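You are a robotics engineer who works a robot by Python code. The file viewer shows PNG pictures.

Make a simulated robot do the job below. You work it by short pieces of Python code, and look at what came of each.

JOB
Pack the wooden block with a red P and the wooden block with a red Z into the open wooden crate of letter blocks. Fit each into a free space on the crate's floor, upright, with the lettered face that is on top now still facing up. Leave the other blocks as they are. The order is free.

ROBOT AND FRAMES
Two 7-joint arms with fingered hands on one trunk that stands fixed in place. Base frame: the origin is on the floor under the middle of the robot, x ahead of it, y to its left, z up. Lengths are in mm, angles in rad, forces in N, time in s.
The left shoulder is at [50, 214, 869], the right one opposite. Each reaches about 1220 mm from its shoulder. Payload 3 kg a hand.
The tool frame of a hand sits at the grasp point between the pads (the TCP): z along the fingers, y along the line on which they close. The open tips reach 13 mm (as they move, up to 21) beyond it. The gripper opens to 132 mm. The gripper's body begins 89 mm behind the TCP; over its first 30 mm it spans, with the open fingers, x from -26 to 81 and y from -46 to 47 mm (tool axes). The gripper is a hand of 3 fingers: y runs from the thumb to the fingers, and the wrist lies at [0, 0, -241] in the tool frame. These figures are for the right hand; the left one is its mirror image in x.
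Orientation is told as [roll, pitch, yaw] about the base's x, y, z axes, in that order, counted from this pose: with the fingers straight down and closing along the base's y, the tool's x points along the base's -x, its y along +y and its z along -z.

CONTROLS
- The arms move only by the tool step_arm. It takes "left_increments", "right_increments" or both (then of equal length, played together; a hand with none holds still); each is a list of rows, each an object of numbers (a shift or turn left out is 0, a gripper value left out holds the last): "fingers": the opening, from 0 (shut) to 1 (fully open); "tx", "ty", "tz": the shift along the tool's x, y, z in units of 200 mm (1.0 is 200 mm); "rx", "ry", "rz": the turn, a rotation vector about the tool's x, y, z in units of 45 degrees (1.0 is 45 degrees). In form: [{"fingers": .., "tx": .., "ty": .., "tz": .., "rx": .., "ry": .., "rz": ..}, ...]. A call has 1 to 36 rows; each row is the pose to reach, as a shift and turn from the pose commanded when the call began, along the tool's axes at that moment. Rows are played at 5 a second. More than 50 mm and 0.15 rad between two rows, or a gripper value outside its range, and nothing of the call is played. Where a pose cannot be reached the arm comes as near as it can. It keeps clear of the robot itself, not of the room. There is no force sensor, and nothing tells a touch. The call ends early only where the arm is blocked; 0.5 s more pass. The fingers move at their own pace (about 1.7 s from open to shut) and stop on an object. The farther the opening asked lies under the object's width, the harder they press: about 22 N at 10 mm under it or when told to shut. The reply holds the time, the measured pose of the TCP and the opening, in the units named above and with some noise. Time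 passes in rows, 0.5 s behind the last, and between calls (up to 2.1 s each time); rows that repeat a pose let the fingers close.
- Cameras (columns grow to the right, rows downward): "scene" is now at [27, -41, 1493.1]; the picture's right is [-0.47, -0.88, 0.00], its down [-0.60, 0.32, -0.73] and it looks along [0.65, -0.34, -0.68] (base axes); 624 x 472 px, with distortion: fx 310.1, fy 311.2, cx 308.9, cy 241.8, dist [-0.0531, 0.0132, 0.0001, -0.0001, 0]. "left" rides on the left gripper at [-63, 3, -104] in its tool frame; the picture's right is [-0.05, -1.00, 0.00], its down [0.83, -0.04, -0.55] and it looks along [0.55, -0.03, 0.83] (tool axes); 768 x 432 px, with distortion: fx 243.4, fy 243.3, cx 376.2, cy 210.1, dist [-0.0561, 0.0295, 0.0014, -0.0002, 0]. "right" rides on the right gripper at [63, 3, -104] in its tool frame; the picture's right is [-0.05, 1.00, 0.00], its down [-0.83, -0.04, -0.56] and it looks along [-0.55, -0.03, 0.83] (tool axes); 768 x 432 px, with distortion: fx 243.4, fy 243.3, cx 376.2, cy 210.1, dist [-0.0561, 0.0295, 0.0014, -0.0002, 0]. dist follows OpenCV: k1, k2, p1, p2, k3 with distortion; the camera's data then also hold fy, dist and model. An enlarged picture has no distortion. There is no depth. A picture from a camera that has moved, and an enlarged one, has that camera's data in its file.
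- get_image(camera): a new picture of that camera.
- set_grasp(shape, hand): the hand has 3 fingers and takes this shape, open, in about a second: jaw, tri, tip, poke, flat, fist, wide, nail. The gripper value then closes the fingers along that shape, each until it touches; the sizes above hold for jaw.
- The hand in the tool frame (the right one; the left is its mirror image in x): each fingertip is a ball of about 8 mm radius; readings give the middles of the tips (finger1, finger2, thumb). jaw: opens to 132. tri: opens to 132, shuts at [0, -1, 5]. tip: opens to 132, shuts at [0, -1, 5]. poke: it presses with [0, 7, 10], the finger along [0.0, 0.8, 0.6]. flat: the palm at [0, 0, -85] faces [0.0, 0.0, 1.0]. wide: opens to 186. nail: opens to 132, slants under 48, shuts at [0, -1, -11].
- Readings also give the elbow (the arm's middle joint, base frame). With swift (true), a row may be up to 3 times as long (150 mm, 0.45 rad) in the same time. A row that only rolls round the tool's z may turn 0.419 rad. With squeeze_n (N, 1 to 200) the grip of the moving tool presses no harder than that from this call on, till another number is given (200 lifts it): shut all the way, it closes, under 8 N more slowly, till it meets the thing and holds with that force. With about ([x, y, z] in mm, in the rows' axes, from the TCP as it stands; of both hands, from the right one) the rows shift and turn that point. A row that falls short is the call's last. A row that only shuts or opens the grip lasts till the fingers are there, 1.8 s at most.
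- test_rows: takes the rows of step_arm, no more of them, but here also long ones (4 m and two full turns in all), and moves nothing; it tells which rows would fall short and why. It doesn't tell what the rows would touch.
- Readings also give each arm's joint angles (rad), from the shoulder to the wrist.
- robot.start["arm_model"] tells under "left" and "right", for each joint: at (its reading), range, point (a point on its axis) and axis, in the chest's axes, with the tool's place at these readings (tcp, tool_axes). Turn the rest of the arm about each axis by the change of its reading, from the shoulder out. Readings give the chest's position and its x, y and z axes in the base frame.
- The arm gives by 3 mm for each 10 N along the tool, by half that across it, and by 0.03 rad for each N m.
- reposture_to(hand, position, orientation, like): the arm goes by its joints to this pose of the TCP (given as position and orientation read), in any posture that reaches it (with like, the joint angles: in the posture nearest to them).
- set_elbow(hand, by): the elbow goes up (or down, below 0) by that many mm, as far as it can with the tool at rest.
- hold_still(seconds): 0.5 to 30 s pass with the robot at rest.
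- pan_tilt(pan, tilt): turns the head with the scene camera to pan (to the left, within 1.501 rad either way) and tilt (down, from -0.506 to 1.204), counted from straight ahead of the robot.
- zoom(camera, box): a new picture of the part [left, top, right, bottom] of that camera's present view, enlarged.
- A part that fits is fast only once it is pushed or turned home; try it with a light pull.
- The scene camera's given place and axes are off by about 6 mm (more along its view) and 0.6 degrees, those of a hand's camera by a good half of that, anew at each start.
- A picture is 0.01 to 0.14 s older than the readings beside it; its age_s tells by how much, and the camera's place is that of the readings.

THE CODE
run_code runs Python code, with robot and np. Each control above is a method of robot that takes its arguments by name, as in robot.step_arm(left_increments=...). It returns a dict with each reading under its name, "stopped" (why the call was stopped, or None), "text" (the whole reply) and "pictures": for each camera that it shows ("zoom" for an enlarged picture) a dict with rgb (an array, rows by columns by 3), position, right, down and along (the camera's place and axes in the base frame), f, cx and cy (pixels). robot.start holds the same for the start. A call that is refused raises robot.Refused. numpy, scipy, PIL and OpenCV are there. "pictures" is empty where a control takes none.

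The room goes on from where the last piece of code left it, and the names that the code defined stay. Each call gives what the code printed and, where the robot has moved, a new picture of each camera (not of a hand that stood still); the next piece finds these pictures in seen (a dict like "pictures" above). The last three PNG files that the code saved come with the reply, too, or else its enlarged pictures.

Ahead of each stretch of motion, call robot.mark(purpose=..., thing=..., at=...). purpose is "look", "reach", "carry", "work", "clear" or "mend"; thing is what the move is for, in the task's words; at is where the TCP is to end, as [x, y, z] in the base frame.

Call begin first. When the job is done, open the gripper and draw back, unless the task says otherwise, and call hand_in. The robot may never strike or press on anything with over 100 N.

Request:
begin()

```text
The code runs in /workdir/runs/start0.
t: 0.0
left_position: [617.9, -121.7, 991.9]
left_orientation: [0.0, 0.001, -0.524]
left_finger_gap: 131.8
left_shape: jaw
left_fingertips: [[-12.2, 73.3, 4.8], [12.0, 73.4, 5.0], [0.1, -75.4, 4.4]]
left_joint angles: [-0.536, 0.251, 0.002, 0.215, -0.002, 0.511, 1.585]
left_elbow: [408.3, 2.4, 1346.5]
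right_position: [525.3, -597.9, 989.3]
right_orientation: [0.0, -0.001, -0.52]
right_finger_gap: 131.8
right_shape: jaw
right_fingertips: [[12.0, 74.5, 5.2], [-12.0, 73.8, 5.1], [0.4, -74.6, 4.1]]
right_joint angles: [0.773, 0.201, -0.073, 0.284, 0.12, 0.466, -1.763]
right_elbow: [351.7, -446.1, 1369.4]
chest position: [0.4, -1.1, 952.5]
chest axes: [[1.0, 0.0, 0.0], [0.0, 1.0, 0.0], [0.0, 0.0, 1.0]]
head pan, tilt: [-0.489, 0.749]
at 0 s; pictures: scene, right, left
```

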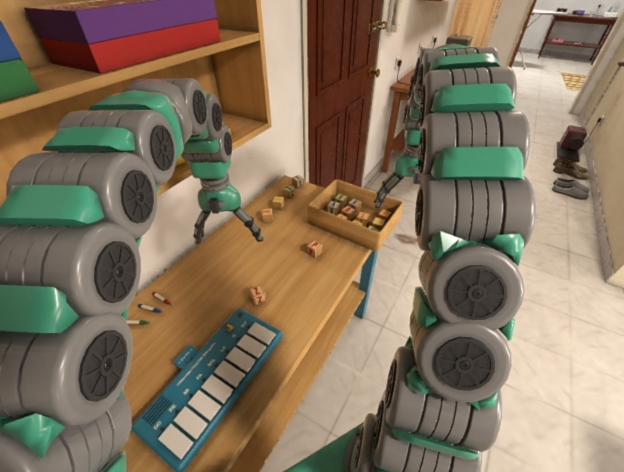

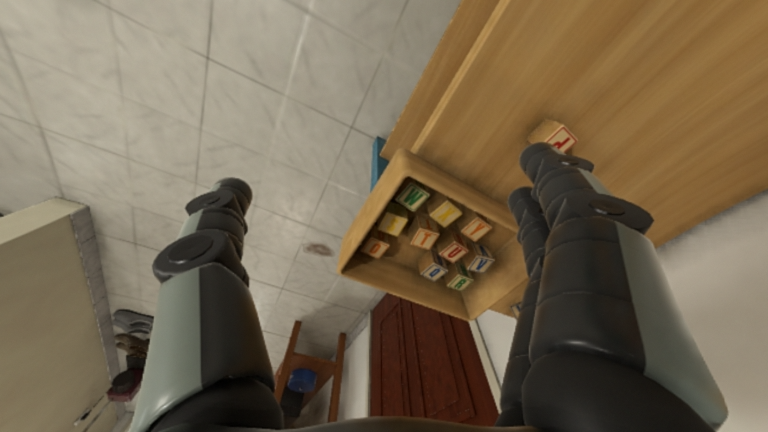

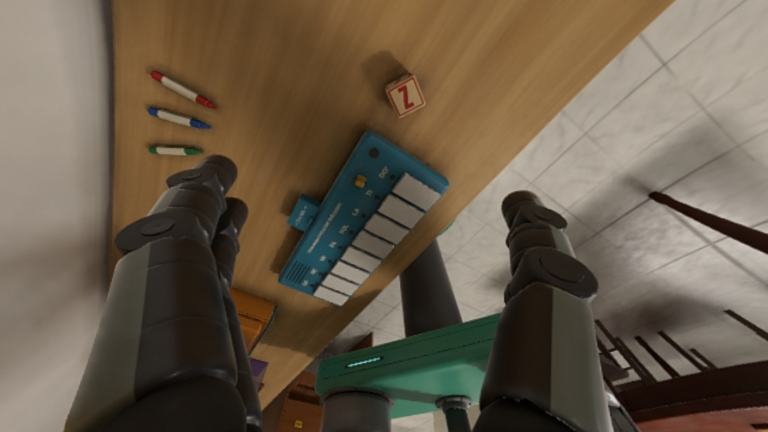

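```python
import json
from PIL import Image
print(robot.start.keys())
for k,v in robot.start['pictures'].items():
    print(k,{a:(b if a!='rgb' else b.shape) for a,b in v.items()})
print(robot.start['arm_model'])
z1=robot.zoom(camera='scene',box=[290,165,420,265])
z2=robot.zoom(camera='right',box=[325,130,535,330])
z3=robot.zoom(camera='scene',box=[230,220,340,320])
for z in (z1,z2,z3):
    print({a:(b if a!='rgb' else b.shape) for a,b in z['pictures']['zoom'].items()})
```

```text
dict_keys(['stopped', 'text', 't', 'left_position', 'left_orientation', 'left_finger_gap', 'left_shape', 'left_fingertips', 'left_joint angles', 'left_elbow', 'right_position', 'right_orientation', 'right_finger_gap', 'right_shape', 'right_fingertips', 'right_joint angles', 'right_elbow', 'chest position', 'chest axes', 'head pan, tilt', 'pictures', 'arm_model'])
scene {'position': array([  27. ,  -41. , 1493.1]), 'right': array([-0.4701, -0.8826,  0.    ]), 'down': array([-0.6009,  0.32  , -0.7325]), 'along': array([ 0.6465, -0.3443, -0.6808]), 'f': 310.1, 'cx': 308.9, 'cy': 241.8, 'fy': 311.2, 'dist': array([-0.0531,  0.0132,  0.0001, -0.0001,  0.    ]), 'model': 'radial', 'age_s': 0.029, 'rgb': (472, 624, 3)}
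right {'position': array([ 472.6, -564.2, 1092.8]), 'right': array([5.421e-01, 8.403e-01, 3.000e-04]), 'down': array([ 0.6989, -0.451 ,  0.5552]), 'along': array([ 0.4666, -0.3007, -0.8317]), 'f': 243.4, 'cx': 376.2, 'cy': 210.1, 'fy': 243.3, 'dist': array([-0.0561,  0.0295,  0.0014, -0.0002,  0.    ]), 'model': 'radial', 'age_s': 0.025, 'rgb': (432, 768, 3)}
left {'position': array([ 676.3, -151.7, 1095.7]), 'right': array([-0.4518, -0.8921, -0.0024]), 'down': array([-0.7422,  0.3743,  0.5559]), 'along': array([-0.495 ,  0.2529, -0.8313]), 'f': 243.4, 'cx': 376.2, 'cy': 210.1, 'fy': 243.3, 'dist': array([-0.0561,  0.0295,  0.0014, -0.0002,  0.    ]), 'model': 'radial', 'age_s': 0.03, 'rgb': (432, 768, 3)}
{'left': {'at': [-0.53564, 0.2508, 0.00105, 0.2145, -0.00157, 0.51086, 1.58389], 'range': [[-2.46091, 2.46091], [-0.41888, 0.64577], [-0.62832, 0.62832], [-0.29671, 0.64577], [-2.86234, 2.86234], [-0.68068, 0.68068], [-3.00197, 3.00197]], 'point': [[50.0, 213.8, -85.0], [97.5, 185.6, 139.8], [186.5, 132.8, 250.5], [409.4, 1.3, 390.8], [474.6, -37.3, 387.8], [618.3, -122.3, 279.6], [618.2, -122.2, 219.6]], 'axis': [[0.0, 0.0, 1.0], [1.5311, 2.5799, 0.0], [-1.2559, 0.7453, 1.3664], [2.0361, 3.443, -0.0066], [-0.8601, 0.5087, 0.0392], [1.5272, 2.5822, -0.0001], [0.0008, -0.0005, 1.0]], 'slides': [False, False, False, False, False, False, False], 'tcp': [618.1, -122.1, 38.2], 'tool_axes': [[-0.8673, 0.4977, 0.001], [0.4977, 0.8673, 0.0], [-0.0008, 0.0005, -1.0]]}, 'right': {'at': [0.77388, 0.20071, -0.07243, 0.28501, 0.1213, 0.4653, -1.76243], 'range': [[-2.46091, 2.46091], [-0.41888, 0.64577], [-0.62832, 0.62832], [-0.29671, 0.64577], [-2.86234, 2.86234], [-0.68068, 0.68068], [-3.00197, 3.00197]], 'point': [[50.0, -213.7, -85.0], [82.0, -245.0, 144.0], [147.1, -300.9, 268.7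], [348.9, -445.2, 414.8], [405.3, -494.0, 401.6], [525.8, -598.1, 277.3], [525.8, -598.1, 217.3]], 'axis': [[0.0, 0.0, -1.0], [2.0968, 2.1456, 0.0], [1.179, -1.1522, -1.1325], [2.5323, 3.0595, -0.4765], [0.7452, -0.6438, -0.1738], [1.9613, 2.2701, -0.0001], [0.0003, -0.0003, -1.0]], 'slides': [False, False, False, False, False, False, False], 'tcp': [525.9, -598.2, 36.0], 'tool_axes': [[-0.8673, 0.4977, -0.0004], [0.4977, 0.8673, -0.0001], [0.0003, -0.0003, -1.0]]}}
{'position': array([  27. ,  -41. , 1493.1]), 'right': array([-0.4701, -0.8826,  0.    ]), 'down': array([-0.6009,  0.32  , -0.7325]), 'along': array([ 0.6465, -0.3443, -0.6808]), 'f': 1451.8, 'cx': 93.7, 'cy': 362.0, 'age_s': 0.029, 'rgb': (471, 624, 3)}
{'position': array([ 472.6, -564.2, 1092.8]), 'right': array([5.421e-01, 8.403e-01, 3.000e-04]), 'down': array([ 0.6989, -0.451 ,  0.5552]), 'along': array([ 0.4666, -0.3007, -0.8317]), 'f': 516.8, 'cx': 266.2, 'cy': 174.6, 'age_s': 0.025, 'rgb': (435, 768, 3)}
{'position': array([  27. ,  -41. , 1493.1]), 'right': array([-0.4701, -0.8826,  0.    ]), 'down': array([-0.6009,  0.32  , -0.7325]), 'along': array([ 0.6465, -0.3443, -0.6808]), 'f': 1456.8, 'cx': 425.0, 'cy': 102.5, 'age_s': 0.029, 'rgb': (471, 624, 3)}
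at 0 s; pictures: 002_zoom.png, 003_zoom.png, 004_zoom.png
```

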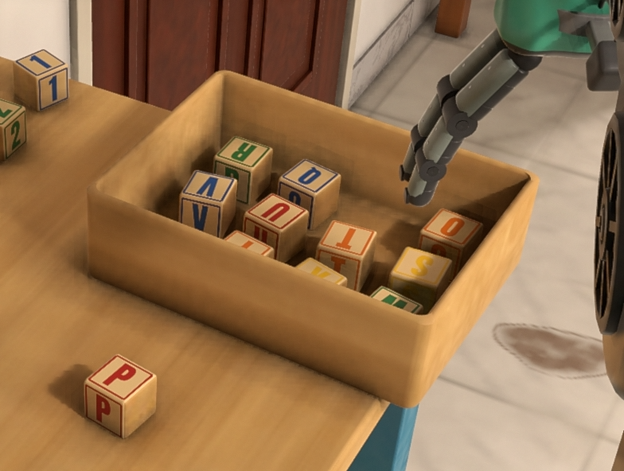

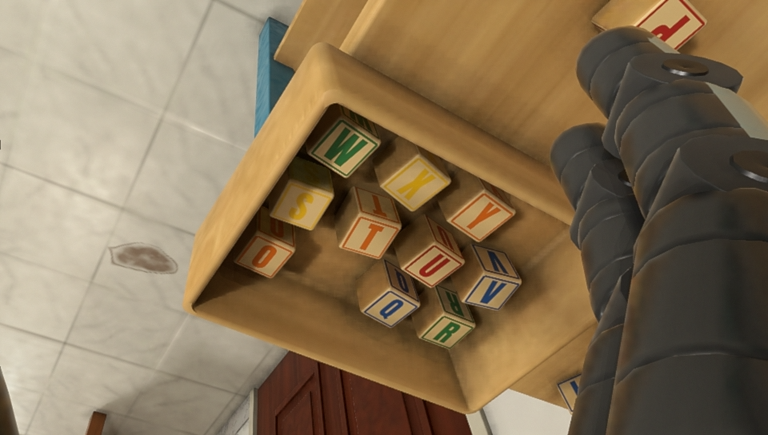

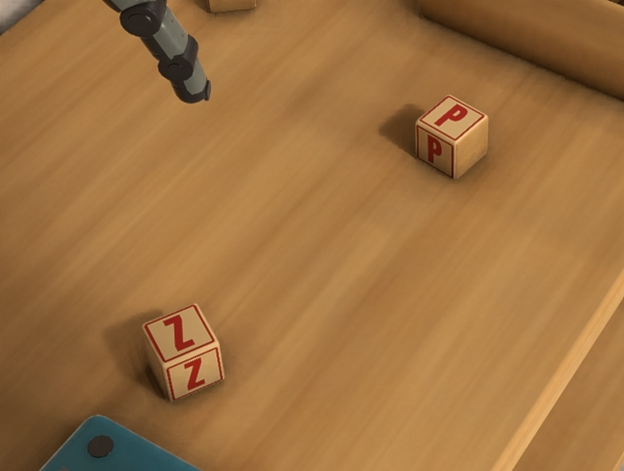

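```python
Z={}
def zm(name,cam,box):
    r=robot.zoom(camera=cam,box=box)
    Z[name]=r['pictures']['zoom']
    print(name,{a:(np.round(b,4).tolist() if isinstance(b,np.ndarray) and a!='rgb' else (b.shape if a=='rgb' else b)) for a,b in Z[name].items()})
    return Z[name]
Z['s_crate']=z1['pictures']['zoom'];Z['r_crate']=z2['pictures']['zoom'];Z['s_pz']=z3['pictures']['zoom']
zm('s_others','scene',[245,160,330,235])
zm('l_z','left',[360,55,450,135])
zm('r_blocks','right',[350,170,510,305])
```

```text
s_others {'position': [27.0, -41.0, 1493.1], 'right': [-0.4701, -0.8826, 0.0], 'down': [-0.6009, 0.32, -0.7325], 'along': [0.6465, -0.3443, -0.6808], 'f': 1943.5, 'cx': 447.1, 'cy': 513.8, 'age_s': 0.029, 'rgb': (471, 624, 3)}
l_z {'position': [676.3, -151.7, 1095.7], 'right': [-0.4518, -0.8921, -0.0024], 'down': [-0.7422, 0.3743, 0.5559], 'along': [-0.495, 0.2529, -0.8313], 'f': 1270.3, 'cx': 229.8, 'cy': 830.1, 'age_s': 0.03, 'rgb': (435, 768, 3)}
r_blocks {'position': [472.6, -564.2, 1092.8], 'right': [0.5421, 0.8403, 0.0003], 'down': [0.6989, -0.451, 0.5552], 'along': [0.4666, -0.3007, -0.8317], 'f': 770.4, 'cx': 209.8, 'cy': 129.2, 'age_s': 0.025, 'rgb': (435, 768, 3)}
at 0 s; pictures: 005_zoom.png, 006_zoom.png, 007_zoom.png
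```

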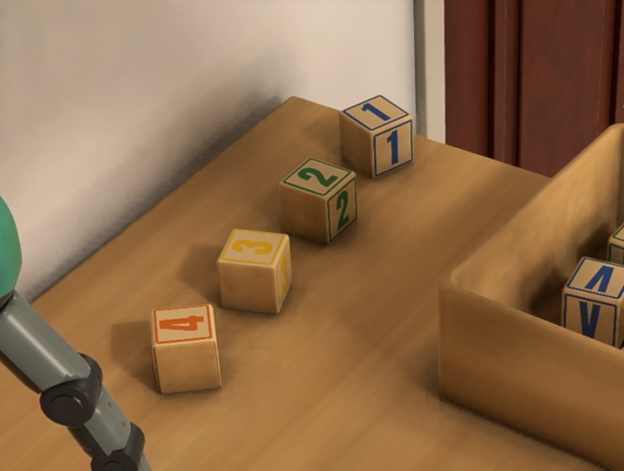

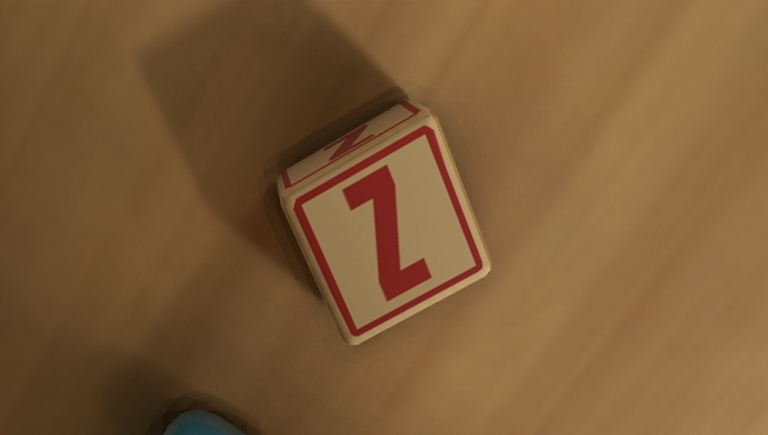

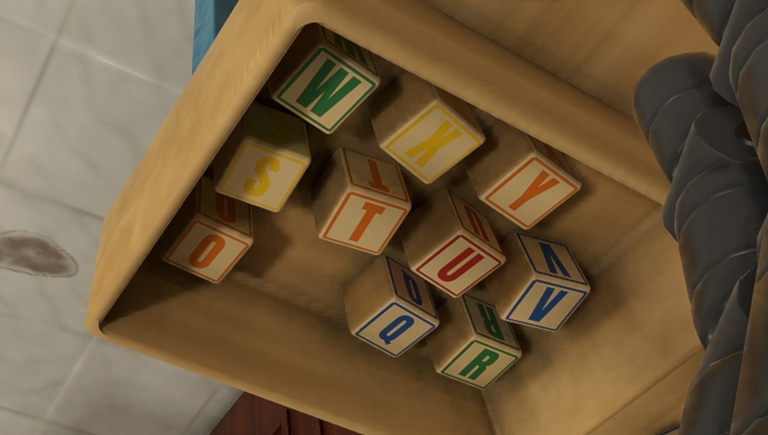

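```python
import cv2
def ray(p,u,v):
    if 'dist' in p and p.get('dist') is not None:
        K=np.array([[p['f'],0,p['cx']],[0,p.get('fy',p['f']),p['cy']],[0,0,1]])
        x,y=cv2.undistortPointsIter(np.array([[[u,v]]],float),K,np.array(p['dist'],float),None,None,(3,100,1e-9))[0,0]
    else:
        x=(u-p['cx'])/p['f'];y=(v-p['cy'])/p['f']
    d=np.array(p['along'])+x*np.array(p['right'])+y*np.array(p['down'])
    return np.array(p['position'],float),d/np.linalg.norm(d)
def onz(p,u,v,z):
    o,d=ray(p,u,v);return o+d*(z-o[2])/d[2]
def tri(*obs):
    A=np.zeros((3,3));b=np.zeros(3);R=[]
    for p,u,v in obs:
        o,d=ray(p,u,v);M=np.eye(3)-np.outer(d,d);A+=M;b+=M@o;R.append((o,M))
    X=np.linalg.solve(A,b)
    return X,[round(float(np.linalg.norm(M@(X-o))),1) for o,M in R]
def proj(p,X):
    X=np.atleast_2d(X)-np.array(p['position'])
    c=np.stack([X@p['right'],X@p['down'],X@p['along']],1)
    x=c[:,0]/c[:,2];y=c[:,1]/c[:,2]
    if p.get('dist') is not None:
        k1,k2,p1,p2,k3=p['dist'];r2=x*x+y*y;s=1+k1*r2+k2*r2*r2+k3*r2**3
        x,y=x*s+2*p1*x*y+p2*(r2+2*x*x),y*s+p1*(r2+2*y*y)+2*p2*x*y
    return np.stack([p['cx']+p['f']*x,p['cy']+p.get('fy',p['f'])*y],1)
np.set_printoptions(precision=1,suppress=True)
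S=Z['s_crate'];R=Z['r_blocks'];RC=Z['r_crate']
for n,a,b in [('O',(452,226),(207,250)),('S',(422,265),(262,175)),('T',(346,239),(365,222)),('U',(276,212),(459,264)),('V',(208,187),(545,305)),('Q',(310,175),(396,329)),('R',(243,152),(480,364))]:
    print(n,tri((S,*a),(R,*b)))
print('crate corners')
for a,b in [((541,175),(187,310)),((221,70),(470,411)),((425,322),(326,85))]:
    print(tri((S,*a),(RC,*b)))
print('Z',tri((Z['s_pz'],180,333),(Z['l_z'],388,233)))
print('P',tri((Z['s_pz'],452,117),(RC,668,25)))
```

```text
O (array([ 695. , -711.7,  800. ]), [2.9, 2.9])
S (array([ 672.2, -665.8,  794.9]), [3.2, 3.2])
T (array([ 729.6, -637.6,  790.9]), [2.7, 2.7])
U (array([ 783.4, -608.3,  791.3]), [2.1, 2.1])
V (array([ 841.3, -580.4,  788.5]), [2.2, 2.2])
Q (array([ 806.2, -656.3,  796.3]), [1.5, 1.5])
R (array([ 864.2, -628.7,  792.6]), [1.6, 1.6])
crate corners
(array([ 658.8, -750.9,  859.8]), [5.5, 5.5])
(array([ 928.4, -644.4,  830.2]), [0.6, 0.6])
(array([ 589. , -600.6,  826.2]), [0.9, 0.9])
Z (array([ 612.1, -169. ,  754.7]), [6.7, 6.7])
P (array([ 686.5, -412.5,  778.7]), [2.7, 2.7])
at 0 s; pictures: none, as the robot has not moved
```

```python
zm('s_P','scene',[280,225,350,275])
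zm('s_Z','scene',[222,270,292,320])
zm('s_cb','scene',[315,185,400,240])
```

```text
s_P {'position': [27.0, -41.0, 1493.1], 'right': [-0.4701, -0.8826, 0.0], 'down': [-0.6009, 0.32, -0.7325], 'along': [0.6465, -0.3443, -0.6808], 'f': 2760.7, 'cx': 257.3, 'cy': 162.5, 'age_s': 0.029, 'rgb': (471, 624, 3)}
s_Z {'position': [27.0, -41.0, 1493.1], 'right': [-0.4701, -0.8826, 0.0], 'down': [-0.6009, 0.32, -0.7325], 'along': [0.6465, -0.3443, -0.6808], 'f': 2740.5, 'cx': 773.5, 'cy': -235.5, 'age_s': 0.029, 'rgb': (471, 624, 3)}
s_cb {'position': [27.0, -41.0, 1493.1], 'right': [-0.4701, -0.8826, 0.0], 'down': [-0.6009, 0.32, -0.7325], 'along': [0.6465, -0.3443, -0.6808], 'f': 2262.1, 'cx': -44.8, 'cy': 449.9, 'age_s': 0.029, 'rgb': (471, 624, 3)}
at 0 s; pictures: 008_zoom.png, 009_zoom.png, 010_zoom.png
```

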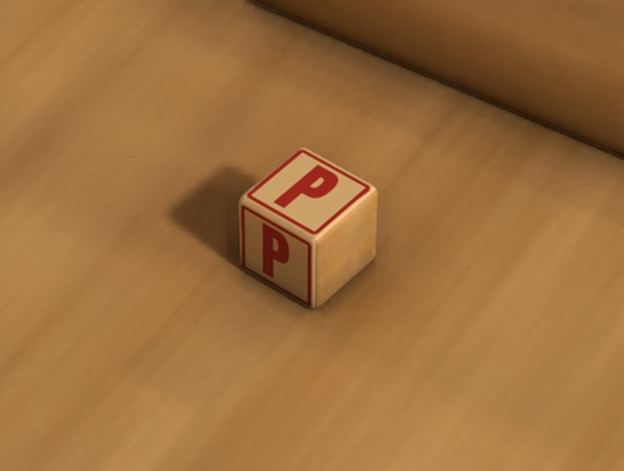

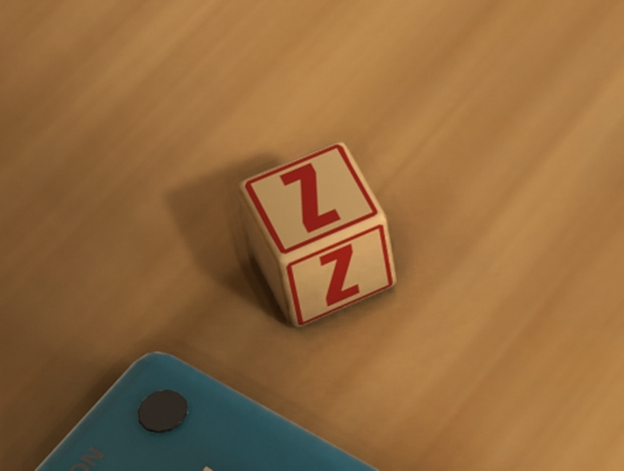

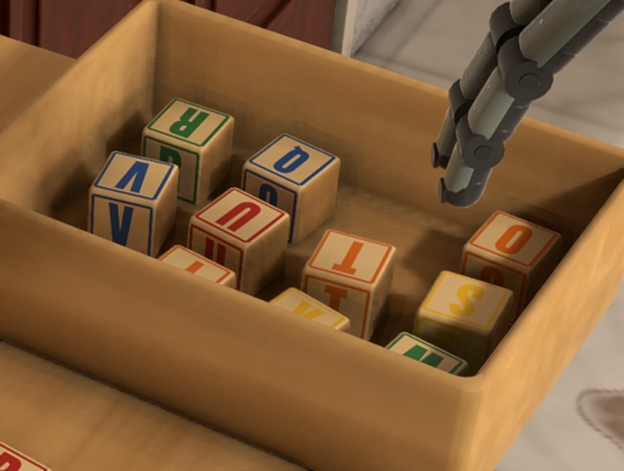

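```python
zm('r_P','right',[510,105,600,170])
zm('r_c2','right',[430,190,560,330])
zm('r_c1','right',[330,135,470,290])
```

```text
r_P {'position': [472.6, -564.2, 1092.8], 'right': [0.5421, 0.8403, 0.0003], 'down': [0.6989, -0.451, 0.5552], 'along': [0.4666, -0.3007, -0.8317], 'f': 1564.2, 'cx': -793.1, 'cy': 697.6, 'age_s': 0.025, 'rgb': (435, 768, 3)}
r_c2 {'position': [472.6, -564.2, 1092.8], 'right': [0.5421, 0.8403, 0.0003], 'down': [0.6989, -0.451, 0.5552], 'along': [0.4666, -0.3007, -0.8317], 'f': 737.4, 'cx': 16.5, 'cy': 63.1, 'age_s': 0.025, 'rgb': (435, 768, 3)}
r_c1 {'position': [472.6, -564.2, 1092.8], 'right': [0.5421, 0.8403, 0.0003], 'down': [0.6989, -0.451, 0.5552], 'along': [0.4666, -0.3007, -0.8317], 'f': 674.1, 'cx': 316.6, 'cy': 211.2, 'age_s': 0.025, 'rgb': (435, 768, 3)}
at 0 s; pictures: 011_zoom.png, 012_zoom.png, 013_zoom.png
```

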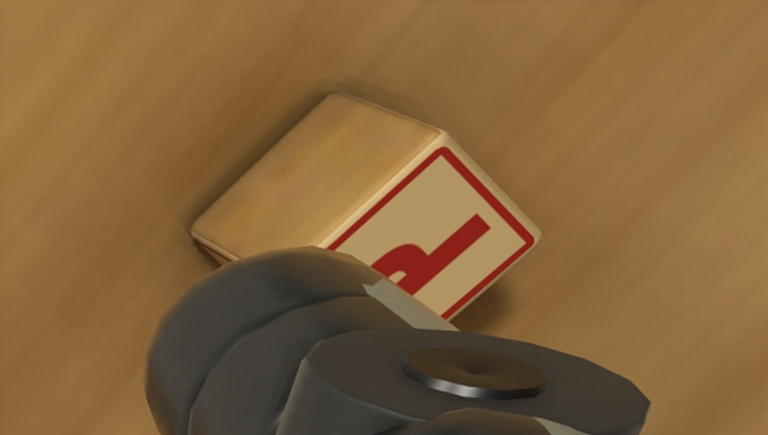

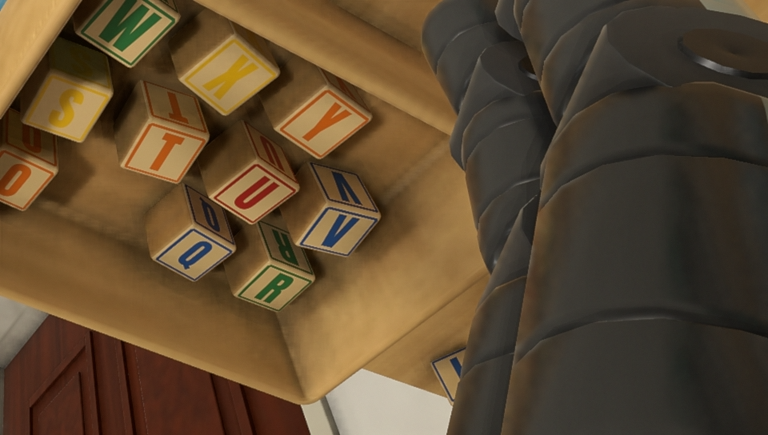

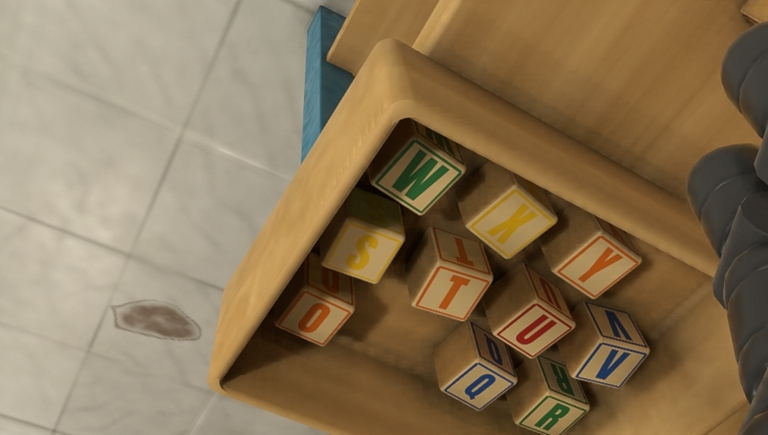

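```python
from scipy.optimize import least_squares
from scipy.spatial.transform import Rotation as Rot
OBS=[ # picture, camera, block, corners
('s_Z','scene','Z',[(245,183),(341,144),(379,212),(283,253)]),
('l_z','left','Z',[(292,200),(432,123),(484,266),(355,338)]),
('s_P','scene','P',[(303,150),(371,187),(315,234),(246,197)]),
('r_P','right','P',[(443,146),(535,240)]),
('s_cb','scene','O',[(497,212),(559,234),(529,268),(466,245)]),
('s_cb','scene','S',[(445,272),(511,291),(485,331),(418,310)]),
('s_cb','scene','T',[(329,230),(394,247),(372,284),(306,266)]),
('s_cb','scene','U',[(234,189),(287,214),(246,242),(192,216)]),
('s_cb','scene','V',[(115,152),(176,166),(154,199),(92,185)]),
('s_cb','scene','Q',[(286,134),(337,158),(299,185),(246,161)]),
('s_cb','scene','R',[(177,99),(231,116),(201,144),(145,128)]),
('r_blocks','right','O',[(195,219),(250,245),(218,282),(164,259)]),
('r_blocks','right','S',[(248,140),(309,164),(277,210),(217,189)]),
('r_blocks','right','T',[(351,192),(408,210),(378,254),(321,236)]),
('r_blocks','right','U',[(460,235),(503,262),(456,296),(412,269)]),
('r_blocks','right','V',[(535,277),(587,292),(555,330),(504,318)]),
('r_blocks','right','Q',[(394,302),(436,326),(395,356),(356,333)]),
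('r_blocks','right','R',[(473,339),(518,357),(483,388),(441,372)]),
('r_blocks','right','W',[(321,48),(378,85),(329,132),(274,96)]),
('r_blocks','right','X',[(437,100),(483,138),(428,182),(382,146)]),
('r_blocks','right','Y',[(535,153),(579,187),(528,228),(485,198)]),
]
def corr(p,c):
    # c: 3 shifts (camera axes), 3 turns (camera axes)
    M=np.stack([p['right'],p['down'],p['along']],1)
    U,_,Vt=np.linalg.svd(M);M=U@Vt
    q=dict(p);q['position']=np.array(p['position'])+M@c[:3]
    M2=M@Rot.from_rotvec(c[3:]).as_matrix()
    q['right'],q['down'],q['along']=M2.T
    return q
def sq(x,y,yaw,s,z):
    a=yaw+np.pi/4+np.arange(4)*np.pi/2
    return np.stack([x+s/2**.5*np.cos(a),y+s/2**.5*np.sin(a),np.full(4,z)],1)
names=list('PZOSTUVQRWXY')
B0={}
for pic,cam,n,cs in OBS:
    if len(cs)==4 and (n not in B0 or cam!='scene'):
        P=np.array([onz(Z[pic],*c,775) for c in cs]);c=P.mean(0)
        a=np.angle(np.mean(np.exp(4j*(np.arctan2(P[:,1]-c[1],P[:,0]-c[0])-np.pi/4))))/4
        B0[n]=[c[0],c[1],a]
        print(n,cam,c,np.degrees(a).round(1),np.linalg.norm(P-np.roll(P,1,0),axis=1))
cams=['scene','left','right']
def unpack(x):
    C={c:x[6*i:6*i+6] for i,c in enumerate(cams)}
    s,h1,h2=x[18:21]
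    B={n:x[21+3*i:24+3*i] for i,n in enumerate(names)}
    return C,s,h1,h2,B
def res(x):
    C,s,h1,h2,B=unpack(x);r=[]
    for pic,cam,n,cs in OBS:
        p=corr(Z[pic],C[cam]);X=sq(*B[n],s,h1 if n in 'PZ' else h2);uv=proj(p,X)
        cs=np.array(cs,float);cen=uv.mean(0)
        off=(cs.mean(0)-cen) if len(cs)==4 else 0
        for c in cs:
            k=np.argmin(np.linalg.norm(uv+off-c,axis=1));r+=list((uv[k]-c)/1.5)
    for c in cams:
        k=1 if c=='scene' else .55
        r+=list(C[c][:3]/(k*np.array([4,4,7])))+list(C[c][3:]/(k*0.007))
    r.append((h2-h1-8)/3)
    return np.array(r)
x0=np.r_[np.zeros(18),35,770,778,np.concatenate([B0[n] for n in names])]
sol=least_squares(res,x0,x_scale='jac')
C,s,h1,h2,B=unpack(sol.x)
cov=np.linalg.inv(sol.jac.T@sol.jac)
print('rms',np.sqrt(np.mean(sol.fun**2)),'s,h',s,h1,h2,np.sqrt(np.diag(cov))[18:27])
for c in cams:print(c,C[c][:3],np.degrees(C[c][3:]).round(2).tolist())
for n in names:print(n,B[n][:2],np.degrees(B[n][2]).round(1))
```

```text
Z scene [ 595.6 -171.9  775. ] 1.2 [32.9 34.1 32.5 33.6]
Z left [ 616.4 -162.1  775. ] 0.7 [34.1 34.2 32.8 33.4]
P scene [ 685.5 -413.7  775. ] 22.7 [34.1 32.8 33.3 32.5]
O scene [ 714.4 -734.4  775. ] 27.1 [35.2 34.5 35.2 34.7]
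S scene [ 685.8 -681.5  775. ] 32.9 [35.5 34.5 36.5 34.7]
T scene [ 742.3 -651.8  775. ] 36.2 [33.9 34.9 34.2 35. ]
U scene [ 798.5 -621.1  775. ] 19.2 [33.9 34.  33.8 34.4]
V scene [ 854.7 -590.6  775. ] 38.9 [33.2 34.7 32.7 34.6]
Q scene [ 827.1 -673.5  775. ] 19.7 [35.  33.8 33.9 34.1]
R scene [ 883.5 -643.2  775. ] 30.2 [34.3 33.2 32.6 33.3]
O right [ 718.7 -724.8  775. ] 25.9 [34.1 35.5 33.2 35.1]
S right [ 690.4 -672.   775. ] 31.8 [34.7 34.9 33.9 35.1]
T right [ 747.7 -642.1  775. ] 35.3 [33.3 33.9 33.9 35.4]
U right [ 804.3 -612.1  775. ] 18.9 [33.9 34.2 34.4 35.8]
V right [ 861.  -581.2  775. ] 38.9 [35.1 34.9 33.6 34.4]
Q right [ 832.8 -664.   775. ] 20.0 [32.8 34.4 34.  33.5]
R right [ 889.7 -633.8  775. ] 29.9 [33.7 35.  33.6 33.3]
W right [ 662.5 -620.5  775. ] 20.4 [33.2 35.  34.3 35.2]
X right [ 718.  -589.6  775. ] 17.0 [35.7 34.7 36.1 35.2]
Y right [ 775.8 -558.8  775. ] 21.0 [35.1 35.6 34.6 34.5]
rms 0.6047362208042592 s,h 34.55952477512205 765.5372986738605 774.2970965148212 [0.3 3.3 3.6 2.3 2.  0.  2.  2.1 0. ]
scene [-3.1 -1.5 -5.1] [0.07, -0.49, 0.44]
left [1.2 0.6 1.2] [-0.05, 0.09, 0.02]
right [0.4 0.2 2.9] [-0.32, 0.01, 0.01]
P [ 703.4 -409.8] 22.3
Z [ 612.7 -163.4] 0.8
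O [ 722.  -726.2] 26.2
S [ 693.4 -673.4] 31.8
T [ 750.8 -643.8] 35.6
U [ 807.9 -613.6] 19.1
V [ 865.  -582.9] 38.8
Q [ 836.5 -665.8] 19.6
R [ 893.9 -635.7] 29.5
W [ 665.4 -622. ] 20.7
X [ 721.  -591.1] 16.9
Y [ 778.9 -560.3] 20.9
at 0 s; pictures: none, as the robot has not moved
```

```python
th=np.radians(28.2);eu=np.array([np.cos(th),np.sin(th),0]);ev=np.array([-np.sin(th),np.cos(th),0])
def uvw(X):
    X=np.array(X,float)
    if X.shape[-1]==2: X=np.r_[X,0]
    return np.array([X@eu,X@ev,X[2]])
for n in names:print(n,uvw(B[n][:2])[:2],round(np.degrees(B[n][2]-th),1))
Sc=corr(Z['s_crate'],C['scene']);Rc=corr(Z['r_crate'],C['right'])
print('bottom edge near wall',[uvw(onz(Sc,*q,727.5)) for q in [(92,277),(200,321),(300,362),(385,400)]])
def onplane(p,u,v,n,d):
    o,r=ray(p,u,v);return o+r*(d-o@n)/(r@n)
v0=np.mean([uvw(onz(Sc,*q,727.5))[1] for q in [(200,321),(300,362)]])
print('top edge',[uvw(onplane(Sc,*q,ev,v0-5)) for q in [(95,185),(200,227),(300,270),(420,320)]])
def ortho(p,z,u0,u1,v0,v1,sc=2.5):
    us=np.arange(u0,u1,1/sc);vs=np.arange(v1,v0,-1/sc)
    U,V=np.meshgrid(us,vs)
    X=U.reshape(-1,1)*eu+V.reshape(-1,1)*ev+np.array([0,0,z])
    uv=proj(p,X).astype(np.float32)
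    im=cv2.remap(p['rgb'],uv[:,0].reshape(U.shape),uv[:,1].reshape(U.shape),cv2.INTER_CUBIC)
    im=np.ascontiguousarray(im)
    for u in range(int(np.ceil(u0/20)*20),int(u1),20):
        x=int((u-u0)*sc);cv2.line(im,(x,0),(x,8),(255,255,255),1);cv2.putText(im,str(u),(x-12,20),0,.35,(255,255,0),1)
    for v in range(int(np.ceil(v0/20)*20),int(v1),20):
        y=int((v1-v)*sc);cv2.line(im,(0,y),(8,y),(255,255,255),1);cv2.putText(im,str(v),(10,y+4),0,.35,(255,255,0),1)
    return im
Image.fromarray(ortho(Sc,812,230,570,-1050,-790)).save('o1.png')
Image.fromarray(ortho(Rc,812,230,570,-1050,-790)).save('o2.png')
```

```text
P [ 426.3 -693.6] -5.9
Z [ 462.8 -433.5] -27.4
O [ 293.1 -981.2] -2.0
S [ 292.9 -921.1] 3.6
T [ 357.5 -922.2] 7.4
U [ 422.1 -922.5] -9.1
V [ 486.8 -922.5] 10.6
Q [ 422.6 -982.1] -8.6
R [ 487.4 -982.7] 1.3
W [ 292.5 -862.6] -7.5
X [ 356.1 -861.6] -11.3
Y [ 421.6 -861.9] -7.3
bottom edge near wall [array([ 534.3, -816. ,  727.5]), array([ 430.5, -817.2,  727.5]), array([ 340.6, -818. ,  727.5]), array([ 267. , -815.6,  727.5])]
top edge [array([ 534.5, -822.6,  817.3]), array([ 437.7, -822.6,  815.9]), array([ 351.1, -822.6,  811.9]), array([ 254. , -822.6,  808.9])]
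at 0 s; pictures: o1.png, o2.png
```

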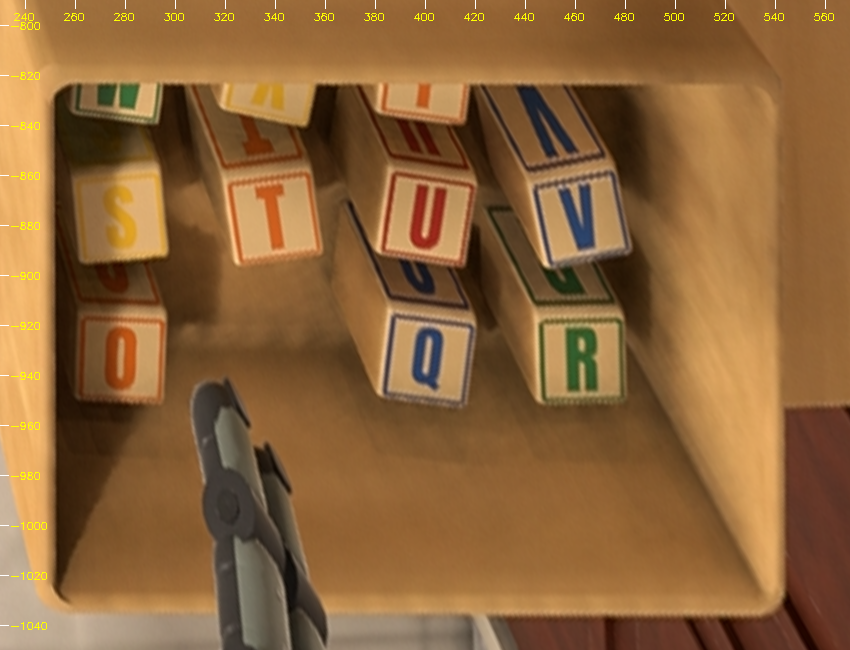

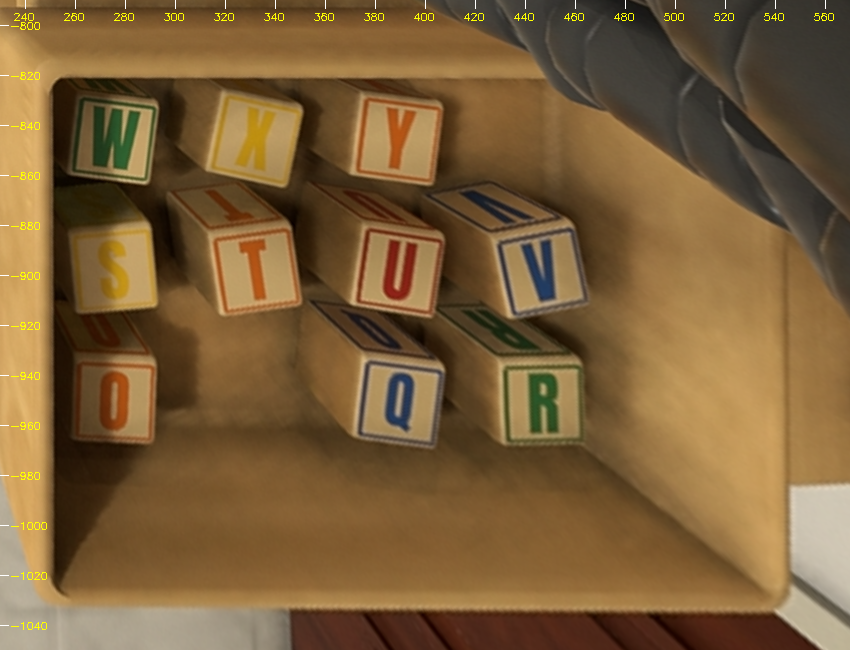

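```python
zm('s_shelf','scene',[0,0,320,260])
S0=corr(robot.start['pictures']['scene'],C['scene'])
print('table back edge',[uvw(onz(S0,*q,727.5)) for q in [(150,283),(200,244),(283,176)]])
print('table front edge',[uvw(onz(S0,*q,727.5)) for q in [(370,253),(300,345),(230,435)]])
def Rtool(o):
    return Rot.from_euler('xyz',o).as_matrix()@np.diag([-1.,1,-1])
print(np.round(Rtool(robot.start['right_orientation']),3).tolist())
def Ryaw(deg): return Rtool([0,0,np.radians(deg)])
def xyz(u,v,z): return u*eu+v*ev+np.array([0,0,z])
cmd={h:[np.array(robot.start[h+'_position'],float),Rtool(robot.start[h+'_orientation'])] for h in ('left','right')}
cmd['right']=[np.array([525.9,-598.2,988.5])+[0.0,0,0],Ryaw(-29.85)]
cmd['left']=[np.array([618.1,-122.1,990.7]),Ryaw(-29.85)]
def row(h,p,R,f=None,base=None):
    p0,R0=base or cmd[h]
    t=R0.T@(np.array(p)-p0)/200;r=Rot.from_matrix(R0.T@R).as_rotvec()/(np.pi/4)
    d=dict(zip(['tx','ty','tz','rx','ry','rz'],map(float,np.r_[t,r])))
    if f is not None:d['fingers']=float(f)
    return d
rows=[row('right',p,Ryaw(y)) for p,y in [([703,-410,850],-67.7),([703,-410,758],-67.7),([703,-410,880],-67.7),(xyz(357.5,-982,880),-61.8),(xyz(357.5,-982,766),-61.8),(xyz(357.5,-982,880),-61.8),([613,-163,850],-89.2),([613,-163,758],-89.2),([613,-163,850],-89.2),(xyz(487,-862,880),-61.8),(xyz(487,-862,766),-61.8)]]
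print(robot.test_rows(right_increments=rows[:6])['text'])
print(robot.test_rows(right_increments=rows[:1]+rows[9:])['text'])
print(robot.test_rows(left_increments=[row('left',[450,170,1000],Ryaw(0))])['text'])
print(robot.test_rows(left_increments=[row('left',[450,170,1000],Ryaw(0))]*3,right_increments=[rows[0],rows[6],rows[7]])['text'])
```

```text
s_shelf {'position': [27.0, -41.0, 1493.1], 'right': [-0.4701, -0.8826, 0.0], 'down': [-0.6009, 0.32, -0.7325], 'along': [0.6465, -0.3443, -0.6808], 'f': 534.5, 'cx': 583.0, 'cy': 438.5, 'age_s': 0.029, 'rgb': (471, 624, 3)}
table back edge [array([ 799.7, -283.5,  727.5]), array([ 803.4, -502.1,  727.5]), array([  833.8, -1044.2,   727.5])]
table front edge [array([ 263.2, -799.7,  727.5]), array([ 267.7, -377.4,  727.5]), array([ 271.7, -111.5,  727.5])]
[[-0.868, 0.497, 0.001], [0.497, 0.868, -0.0], [-0.001, -0.0, -1.0]]
right hand would fall short: row 4, 5, 6 (row 4: joint 6 at its end (1 is at the shoulder); short by 112.0 mm and 0.035 rad; no clear posture reaches the last pose from here; it does with the tool turned by [-0.157, -0.506, 0.0] rad about the base axes)
right fingertips at the last pose, as now bent (base frame): [[839.0, -651.0, 876.0], [850.0, -672.0, 876.0], [713.0, -732.0, 877.0]]
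right hand would fall short: row 2, 3 (row 2: joint 6 at its end (1 is at the shoulder); short by 56.0 mm and 0.017 rad; no clear posture reaches the last pose from here; it does with the tool turned by [0.122, -0.227, 0.0] rad about the base axes)
right fingertips at the last pose, as now bent (base frame): [[896.0, -484.0, 762.0], [908.0, -505.0, 762.0], [771.0, -565.0, 763.0]]
every row is in reach
left fingertips at the last pose, as now bent (base frame): [[462.0, 244.0, 997.0], [438.0, 244.0, 997.0], [450.0, 95.0, 997.0]]
every row is in reach
left fingertips at the last pose, as now bent (base frame): [[462.0, 244.0, 997.0], [438.0, 244.0, 997.0], [450.0, 95.0, 997.0]]
right fingertips at the last pose, as now bent (base frame): [[687.0, -150.0, 754.0], [687.0, -174.0, 754.0], [538.0, -164.0, 755.0]]
at 0 s; pictures: scene, 014_zoom.png
```

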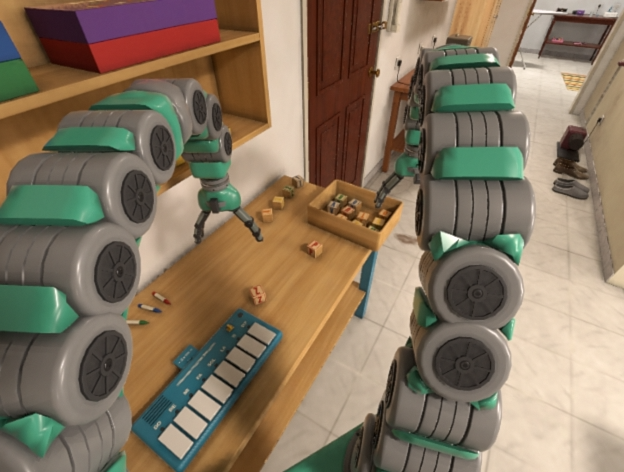

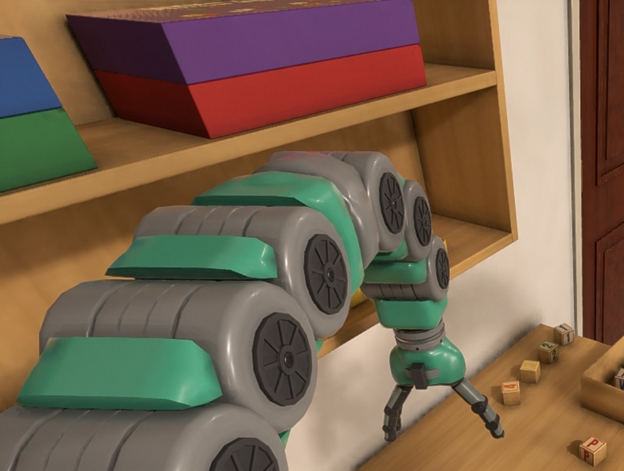

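```python
def Rt(yaw,tu=0,tv=0):
    # tu: wrist leans toward +v (turn about u), tv: wrist leans toward -u (turn about v), degrees
    return Rot.from_rotvec(-np.radians(tv)*ev).as_matrix()@Rot.from_rotvec(-np.radians(tu)*eu).as_matrix()@Ryaw(yaw)
print(np.round(-Rt(-61.8,20,0)[:,2]@np.stack([eu,ev,[0,0,1]],1),2).tolist(),np.round(-Rt(-61.8,0,20)[:,2]@np.stack([eu,ev,[0,0,1]],1),2).tolist())
import re,time
def reach(p,R,pre=None):
    rows=[row('right',[650,-450,880],R),row('right',p,R)]
    t=robot.test_rows(right_increments=rows)['text']
    if 'every row' in t:return 'ok'
    m=re.search(r'short by ([\d.]+) mm and ([\d.]+)',t)
    return m.group(1) if m else t
t0=time.time()
for nm,(u,v) in dict(A=(357.5,-982),B=(486,-862)).items():
  for z in (765,810,860):
    print(nm,z,'tu',[(a,reach(xyz(u,v,z),Rt(-61.8,a,0))) for a in (0,10,15,20,25,30,35)])
    if nm=='B':print(nm,z,'tv',[(a,reach(xyz(u,v,z),Rt(28.2,0,a))) for a in (10,15,20,25,30)])
print(time.time()-t0)
```

```text
[-0.0, 0.34, 0.94] [-0.34, -0.0, 0.94]
A 765 tu [(0, '83.0'), (10, '25.0'), (15, 'ok'), (20, 'ok'), (25, 'ok'), (30, 'ok'), (35, 'ok')]
A 810 tu [(0, '84.0'), (10, '29.0'), (15, 'ok'), (20, 'ok'), (25, 'ok'), (30, 'ok'), (35, 'ok')]
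A 860 tu [(0, '89.0'), (10, '36.0'), (15, '10.0'), (20, 'ok'), (25, 'ok'), (30, 'ok'), (35, 'ok')]
B 765 tu [(0, '43.0'), (10, 'ok'), (15, 'ok'), (20, 'ok'), (25, 'ok'), (30, 'ok'), (35, 'ok')]
B 765 tv [(10, '5.0'), (15, 'ok'), (20, 'ok'), (25, 'ok'), (30, 'ok')]
B 810 tu [(0, '45.0'), (10, 'ok'), (15, 'ok'), (20, 'ok'), (25, 'ok'), (30, 'ok'), (35, 'ok')]
B 810 tv [(10, '9.0'), (15, 'ok'), (20, 'ok'), (25, 'ok'), (30, 'ok')]
B 860 tu [(0, '50.0'), (10, '9.0'), (15, 'ok'), (20, 'ok'), (25, 'ok'), (30, 'ok'), (35, 'ok')]
B 860 tv [(10, '17.0'), (15, 'ok'), (20, 'ok'), (25, 'ok'), (30, 'ok')]
10.779408931732178
at 0 s; pictures: scene
```

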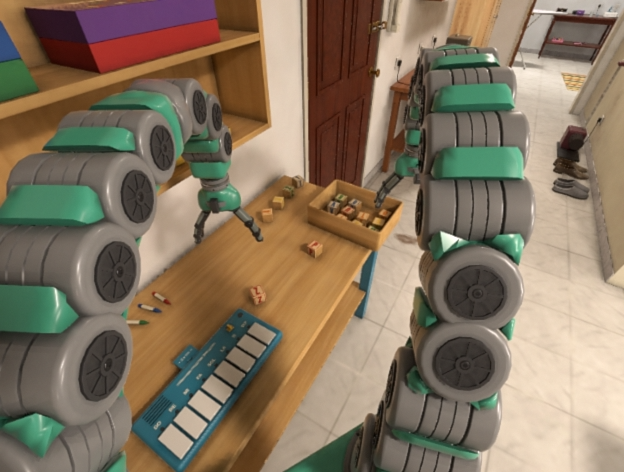

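```python
Sh=corr(Z['s_shelf'],C['scene'])
for uw in (800,830,860):
    b=onplane(Sh,432,213,eu,uw);print('back',uvw(b),'front',uvw(onz(Sh,515,234,b[2])))
from scipy.spatial.transform import Slerp
from scipy.interpolate import PchipInterpolator, CubicSpline
def path(h,wps,n=None,vmax=42,wmax=.125,f0=None,ease=True):
    """wps: list of (p,R,f). Smooth path from the commanded pose; returns list of (p,R,f)."""
    p0,R0=cmd[h]
    P=np.array([p0]+[np.array(w[0],float) for w in wps]);Rs=[R0]+[w[1] for w in wps]
    F=[fing[h] if f0 is None else f0]
    for w in wps:F.append(F[-1] if w[2] is None else w[2])
    rv=np.array([Rot.from_matrix(R0.T@R).as_rotvec() for R in Rs])
    d=np.maximum(np.linalg.norm(np.diff(P,axis=0),axis=1)/vmax,np.linalg.norm(np.diff(rv,axis=0),axis=1)/wmax)+1e-6
    s=np.r_[0,np.cumsum(d)]
    ip=PchipInterpolator(s,np.c_[P@np.stack([eu,ev,[0,0,1]],1),rv,F])
    N=n or int(np.ceil(s[-1]*1.3))+1
    while True:
        t=np.arange(1,N+1)/N
        if ease:
            a=min(.3,2.5/N);tt=np.linspace(0,1,1001);vel=np.minimum(1,np.minimum(tt,1-tt)/a);cs=np.cumsum(vel);t=np.interp(t,tt,(cs-cs[0])/(cs[-1]-cs[0]))
        Q=ip(t*s[-1])
        out=[(xyz(*q[:3]),R0@Rot.from_rotvec(q[3:6]).as_matrix(),float(np.clip(q[6],0,1))) for q in Q]
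        al=[(p0,R0,0)]+out
        dp=max(np.linalg.norm(a[0]-b[0]) for a,b in zip(al,al[1:]));dr=max(Rot.from_matrix(a[1].T@b[1]).magnitude() for a,b in zip(al,al[1:]))
        if (dp<48 and dr<.145) or n:return out
        N+=1
fing={'left':1.0,'right':1.0}
LOG=[]
def mkrows(h,pts): return [row(h,*q) for q in pts]
def play(right=None,left=None,test=False,**kw):
    a={}
    if right:a['right_increments']=mkrows('right',right)
    if left:a['left_increments']=mkrows('left',left)
    if test:
        print(robot.test_rows(**a)['text']);return
    r=robot.step_arm(**a,**kw)
    for h,pts in (('right',right),('left',left)):
        if pts:
            cmd[h]=[np.array(pts[-1][0]),pts[-1][1]]
            if pts[-1][2] is not None:fing[h]=pts[-1][2]
            Rm=Rtool(r[h+'_orientation'])
            print(h,'pos',r[h+'_position'],'uvw',uvw(r[h+'_position']),'err',np.array(r[h+'_position'])-cmd[h][0],'roterr deg',np.degrees(Rot.from_matrix(Rm@cmd[h][1].T).as_rotvec()).round(2).tolist(),'gap',r[h+'_finger_gap'],'tips',r[h+'_fingertips'],'joints',r[h+'_joint angles'],'elbow',r[h+'_elbow'])
    print('t',r['t'],'stopped',r['stopped'])
    LOG.append(r);return r
def Rg(byaw,tilt): # closing along direction byaw, leaning about the closing axis
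    return Ryaw(byaw-90)@Rot.from_rotvec([0,-np.radians(tilt),0]).as_matrix()
print(np.abs(Rg(28.2,20)-Rt(-61.8,20)).max().round(3))
RP=Rg(22.3,20);print((RP[:,2]@np.stack([eu,ev,[0,0,1]],1)).round(2).tolist())
```

```text
back [ 800.  -723.2 1135.7] front [ 608.2 -729.3 1135.7]
back [ 830.  -748.8 1122. ] front [ 631.  -755.1 1122. ]
back [ 860.  -774.4 1108.3] front [ 653.8 -781.  1108.3]
0.0
[-0.04, -0.34, -0.94]
at 0 s; pictures: none, as the robot has not moved
```

```python
gP=np.array([703.4,-409.8,753.]);hov=gP-RP[:,2]*85
pr=path('right',[(hov,RP,.52)])
pl=path('left',[([460,150,1000],Ryaw(-10),None)],n=len(pr))
print(len(pr),hov)
play(pr,pl,test=True)
robot.mark(purpose='reach',thing='wooden block with a red P',at=hov.tolist())
r=play(pr,pl)
```

```text
11 [ 692.4 -382.9  832.9]
every row is in reach
left fingertips at the last pose, as now bent (base frame): [[485.0, 221.0, 997.0], [461.0, 225.0, 997.0], [447.0, 76.0, 997.0]]
right fingertips at the last pose, as now bent (base frame): [[757.0, -346.0, 825.0], [766.0, -367.0, 834.0], [623.0, -413.0, 830.0]]
right pos [692.1, -383.2, 834.9] uvw [ 428.9 -664.8  834.9] err [-0.3 -0.3  2. ] roterr deg [0.01, 0.29, 0.17] gap 67.1 tips [[12.2, 39.9, 4.9], [-12.2, 40.8, 5.5], [0.1, -43.4, 3.8]] joints [0.593, 0.23, -0.447, 0.318, 0.405, 0.293, -0.531] elbow [464.2, -215.9, 1244.4]
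left pos [460.3, 147.8, 1000.9] uvw [ 475.5  -87.3 1000.9] err [ 0.3 -2.2  0.9] roterr deg [-0.17, 0.03, -0.31] gap 131.8 tips [[-12.2, 73.3, 4.8], [12.0, 73.4, 5.0], [0.1, -75.4, 4.4]] joints [-0.192, 0.031, 0.054, 0.487, -0.115, 0.368, 1.625] elbow [260.6, 199.0, 1433.2]
t 2.7 stopped None
at 3 s; pictures: scene, right, left
```

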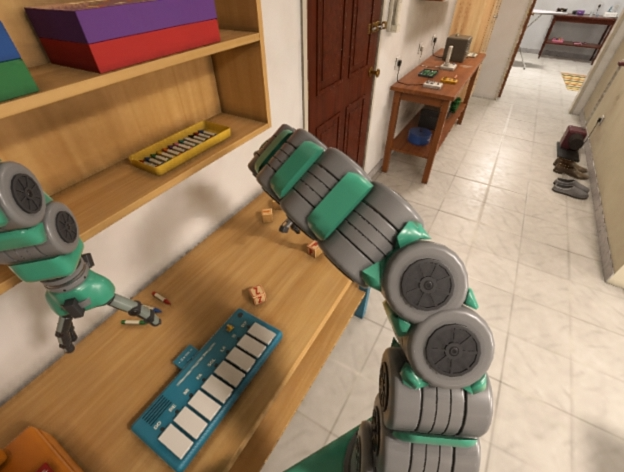

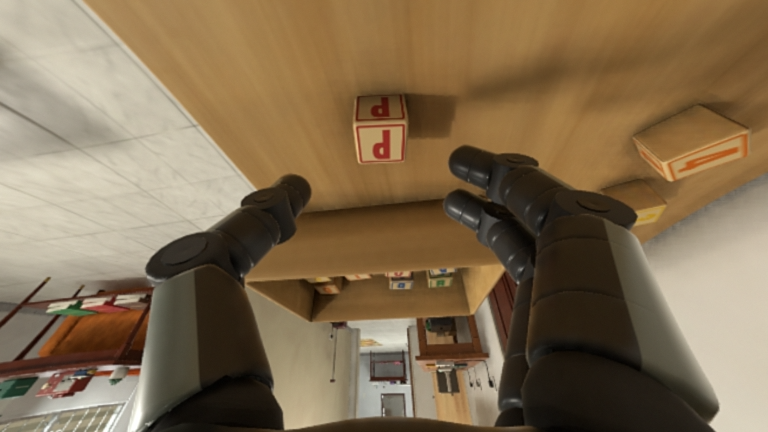

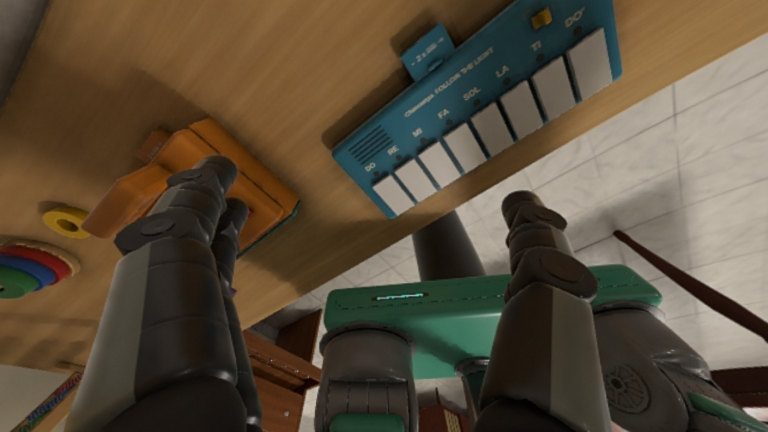

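```python
H1=dict(seen['right']);r1=r
zm('h1_P','right',[320,85,445,175])
zm('h1_crate','right',[235,190,520,335])
Image.fromarray(H1['rgb']).resize((1536,864),Image.LANCZOS).save('h1.png')
Image.fromarray(Z['h1_P']['rgb']).save('h1P.png');Image.fromarray(Z['h1_crate']['rgb']).save('h1c.png')
def toolcam(p,r,h='right'):
    R=Rtool(r[h+'_orientation']);q=dict(p)
    q['position']=R.T@(np.array(p['position'])-r[h+'_position'])
    for k in('right','down','along'):q[k]=R.T@p[k]
    return q
T1=toolcam(H1,r1);T0=toolcam(robot.start['pictures']['right'],robot.start)
print(T1['position'],T1['right'].round(3).tolist(),T1['along'].round(3).tolist())
print(proj(T1,np.array(r1['right_fingertips'])))
ex=np.array([1.,0,0])
for nm,T,pts in [('thumb half',T1,[(181,257,9),(262,198,8),(293,189,0)]),('finger half',T1,[(603,207,21),(515,160,20),(465,162,12)]),('thumb open',T0,[(188,252,9),(212,200,8),(234,193,0)]),('finger open',T0,[(617,209,21),(568,162,20),(537,160,12)])]:
    print(nm,[onplane(T,u,v,ex,x) for u,v,x in pts])
```

```text
h1_P {'position': [659.5, -294.9, 910.3], 'right': [0.9419, 0.3356, 0.013], 'down': [0.1893, -0.5624, 0.8049], 'along': [0.2774, -0.7556, -0.5933], 'f': 1146.1, 'cx': 353.3, 'cy': 600.8, 'age_s': 0.027, 'rgb': (435, 768, 3)}
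h1_crate {'position': [659.5, -294.9, 910.3], 'right': [0.9419, 0.3356, 0.013], 'down': [0.1893, -0.5624, 0.8049], 'along': [0.2774, -0.7556, -0.5933], 'f': 641.3, 'cx': 380.2, 'cy': 76.5, 'age_s': 0.027, 'rgb': (435, 768, 3)}
[  62.8    3.3 -102.9] [-0.053, 0.999, 0.0] [-0.555, -0.03, 0.832]
[[457.5 169.9]
 [453.1 210.9]
 [292.4 200.2]]
thumb half [array([  9. , -65.3, -45.3]), array([  8. , -53.1,  -6.3]), array([  0. , -46.8,  16.3])]
finger half [array([ 21. ,  68.6, -43.7]), array([20. , 61.6, -4. ]), array([12. , 46.5, 14.5])]
thumb open [array([  9. , -64.1, -43.9]), array([  8. , -77.6,  -6.8]), array([  0. , -80.4,  14.1])]
finger open [array([ 21. ,  70.8, -46.2]), array([20. , 81.3, -9.7]), array([12. , 82.8, 12. ])]
at 3 s; pictures: h1.png, h1P.png, h1c.png
```

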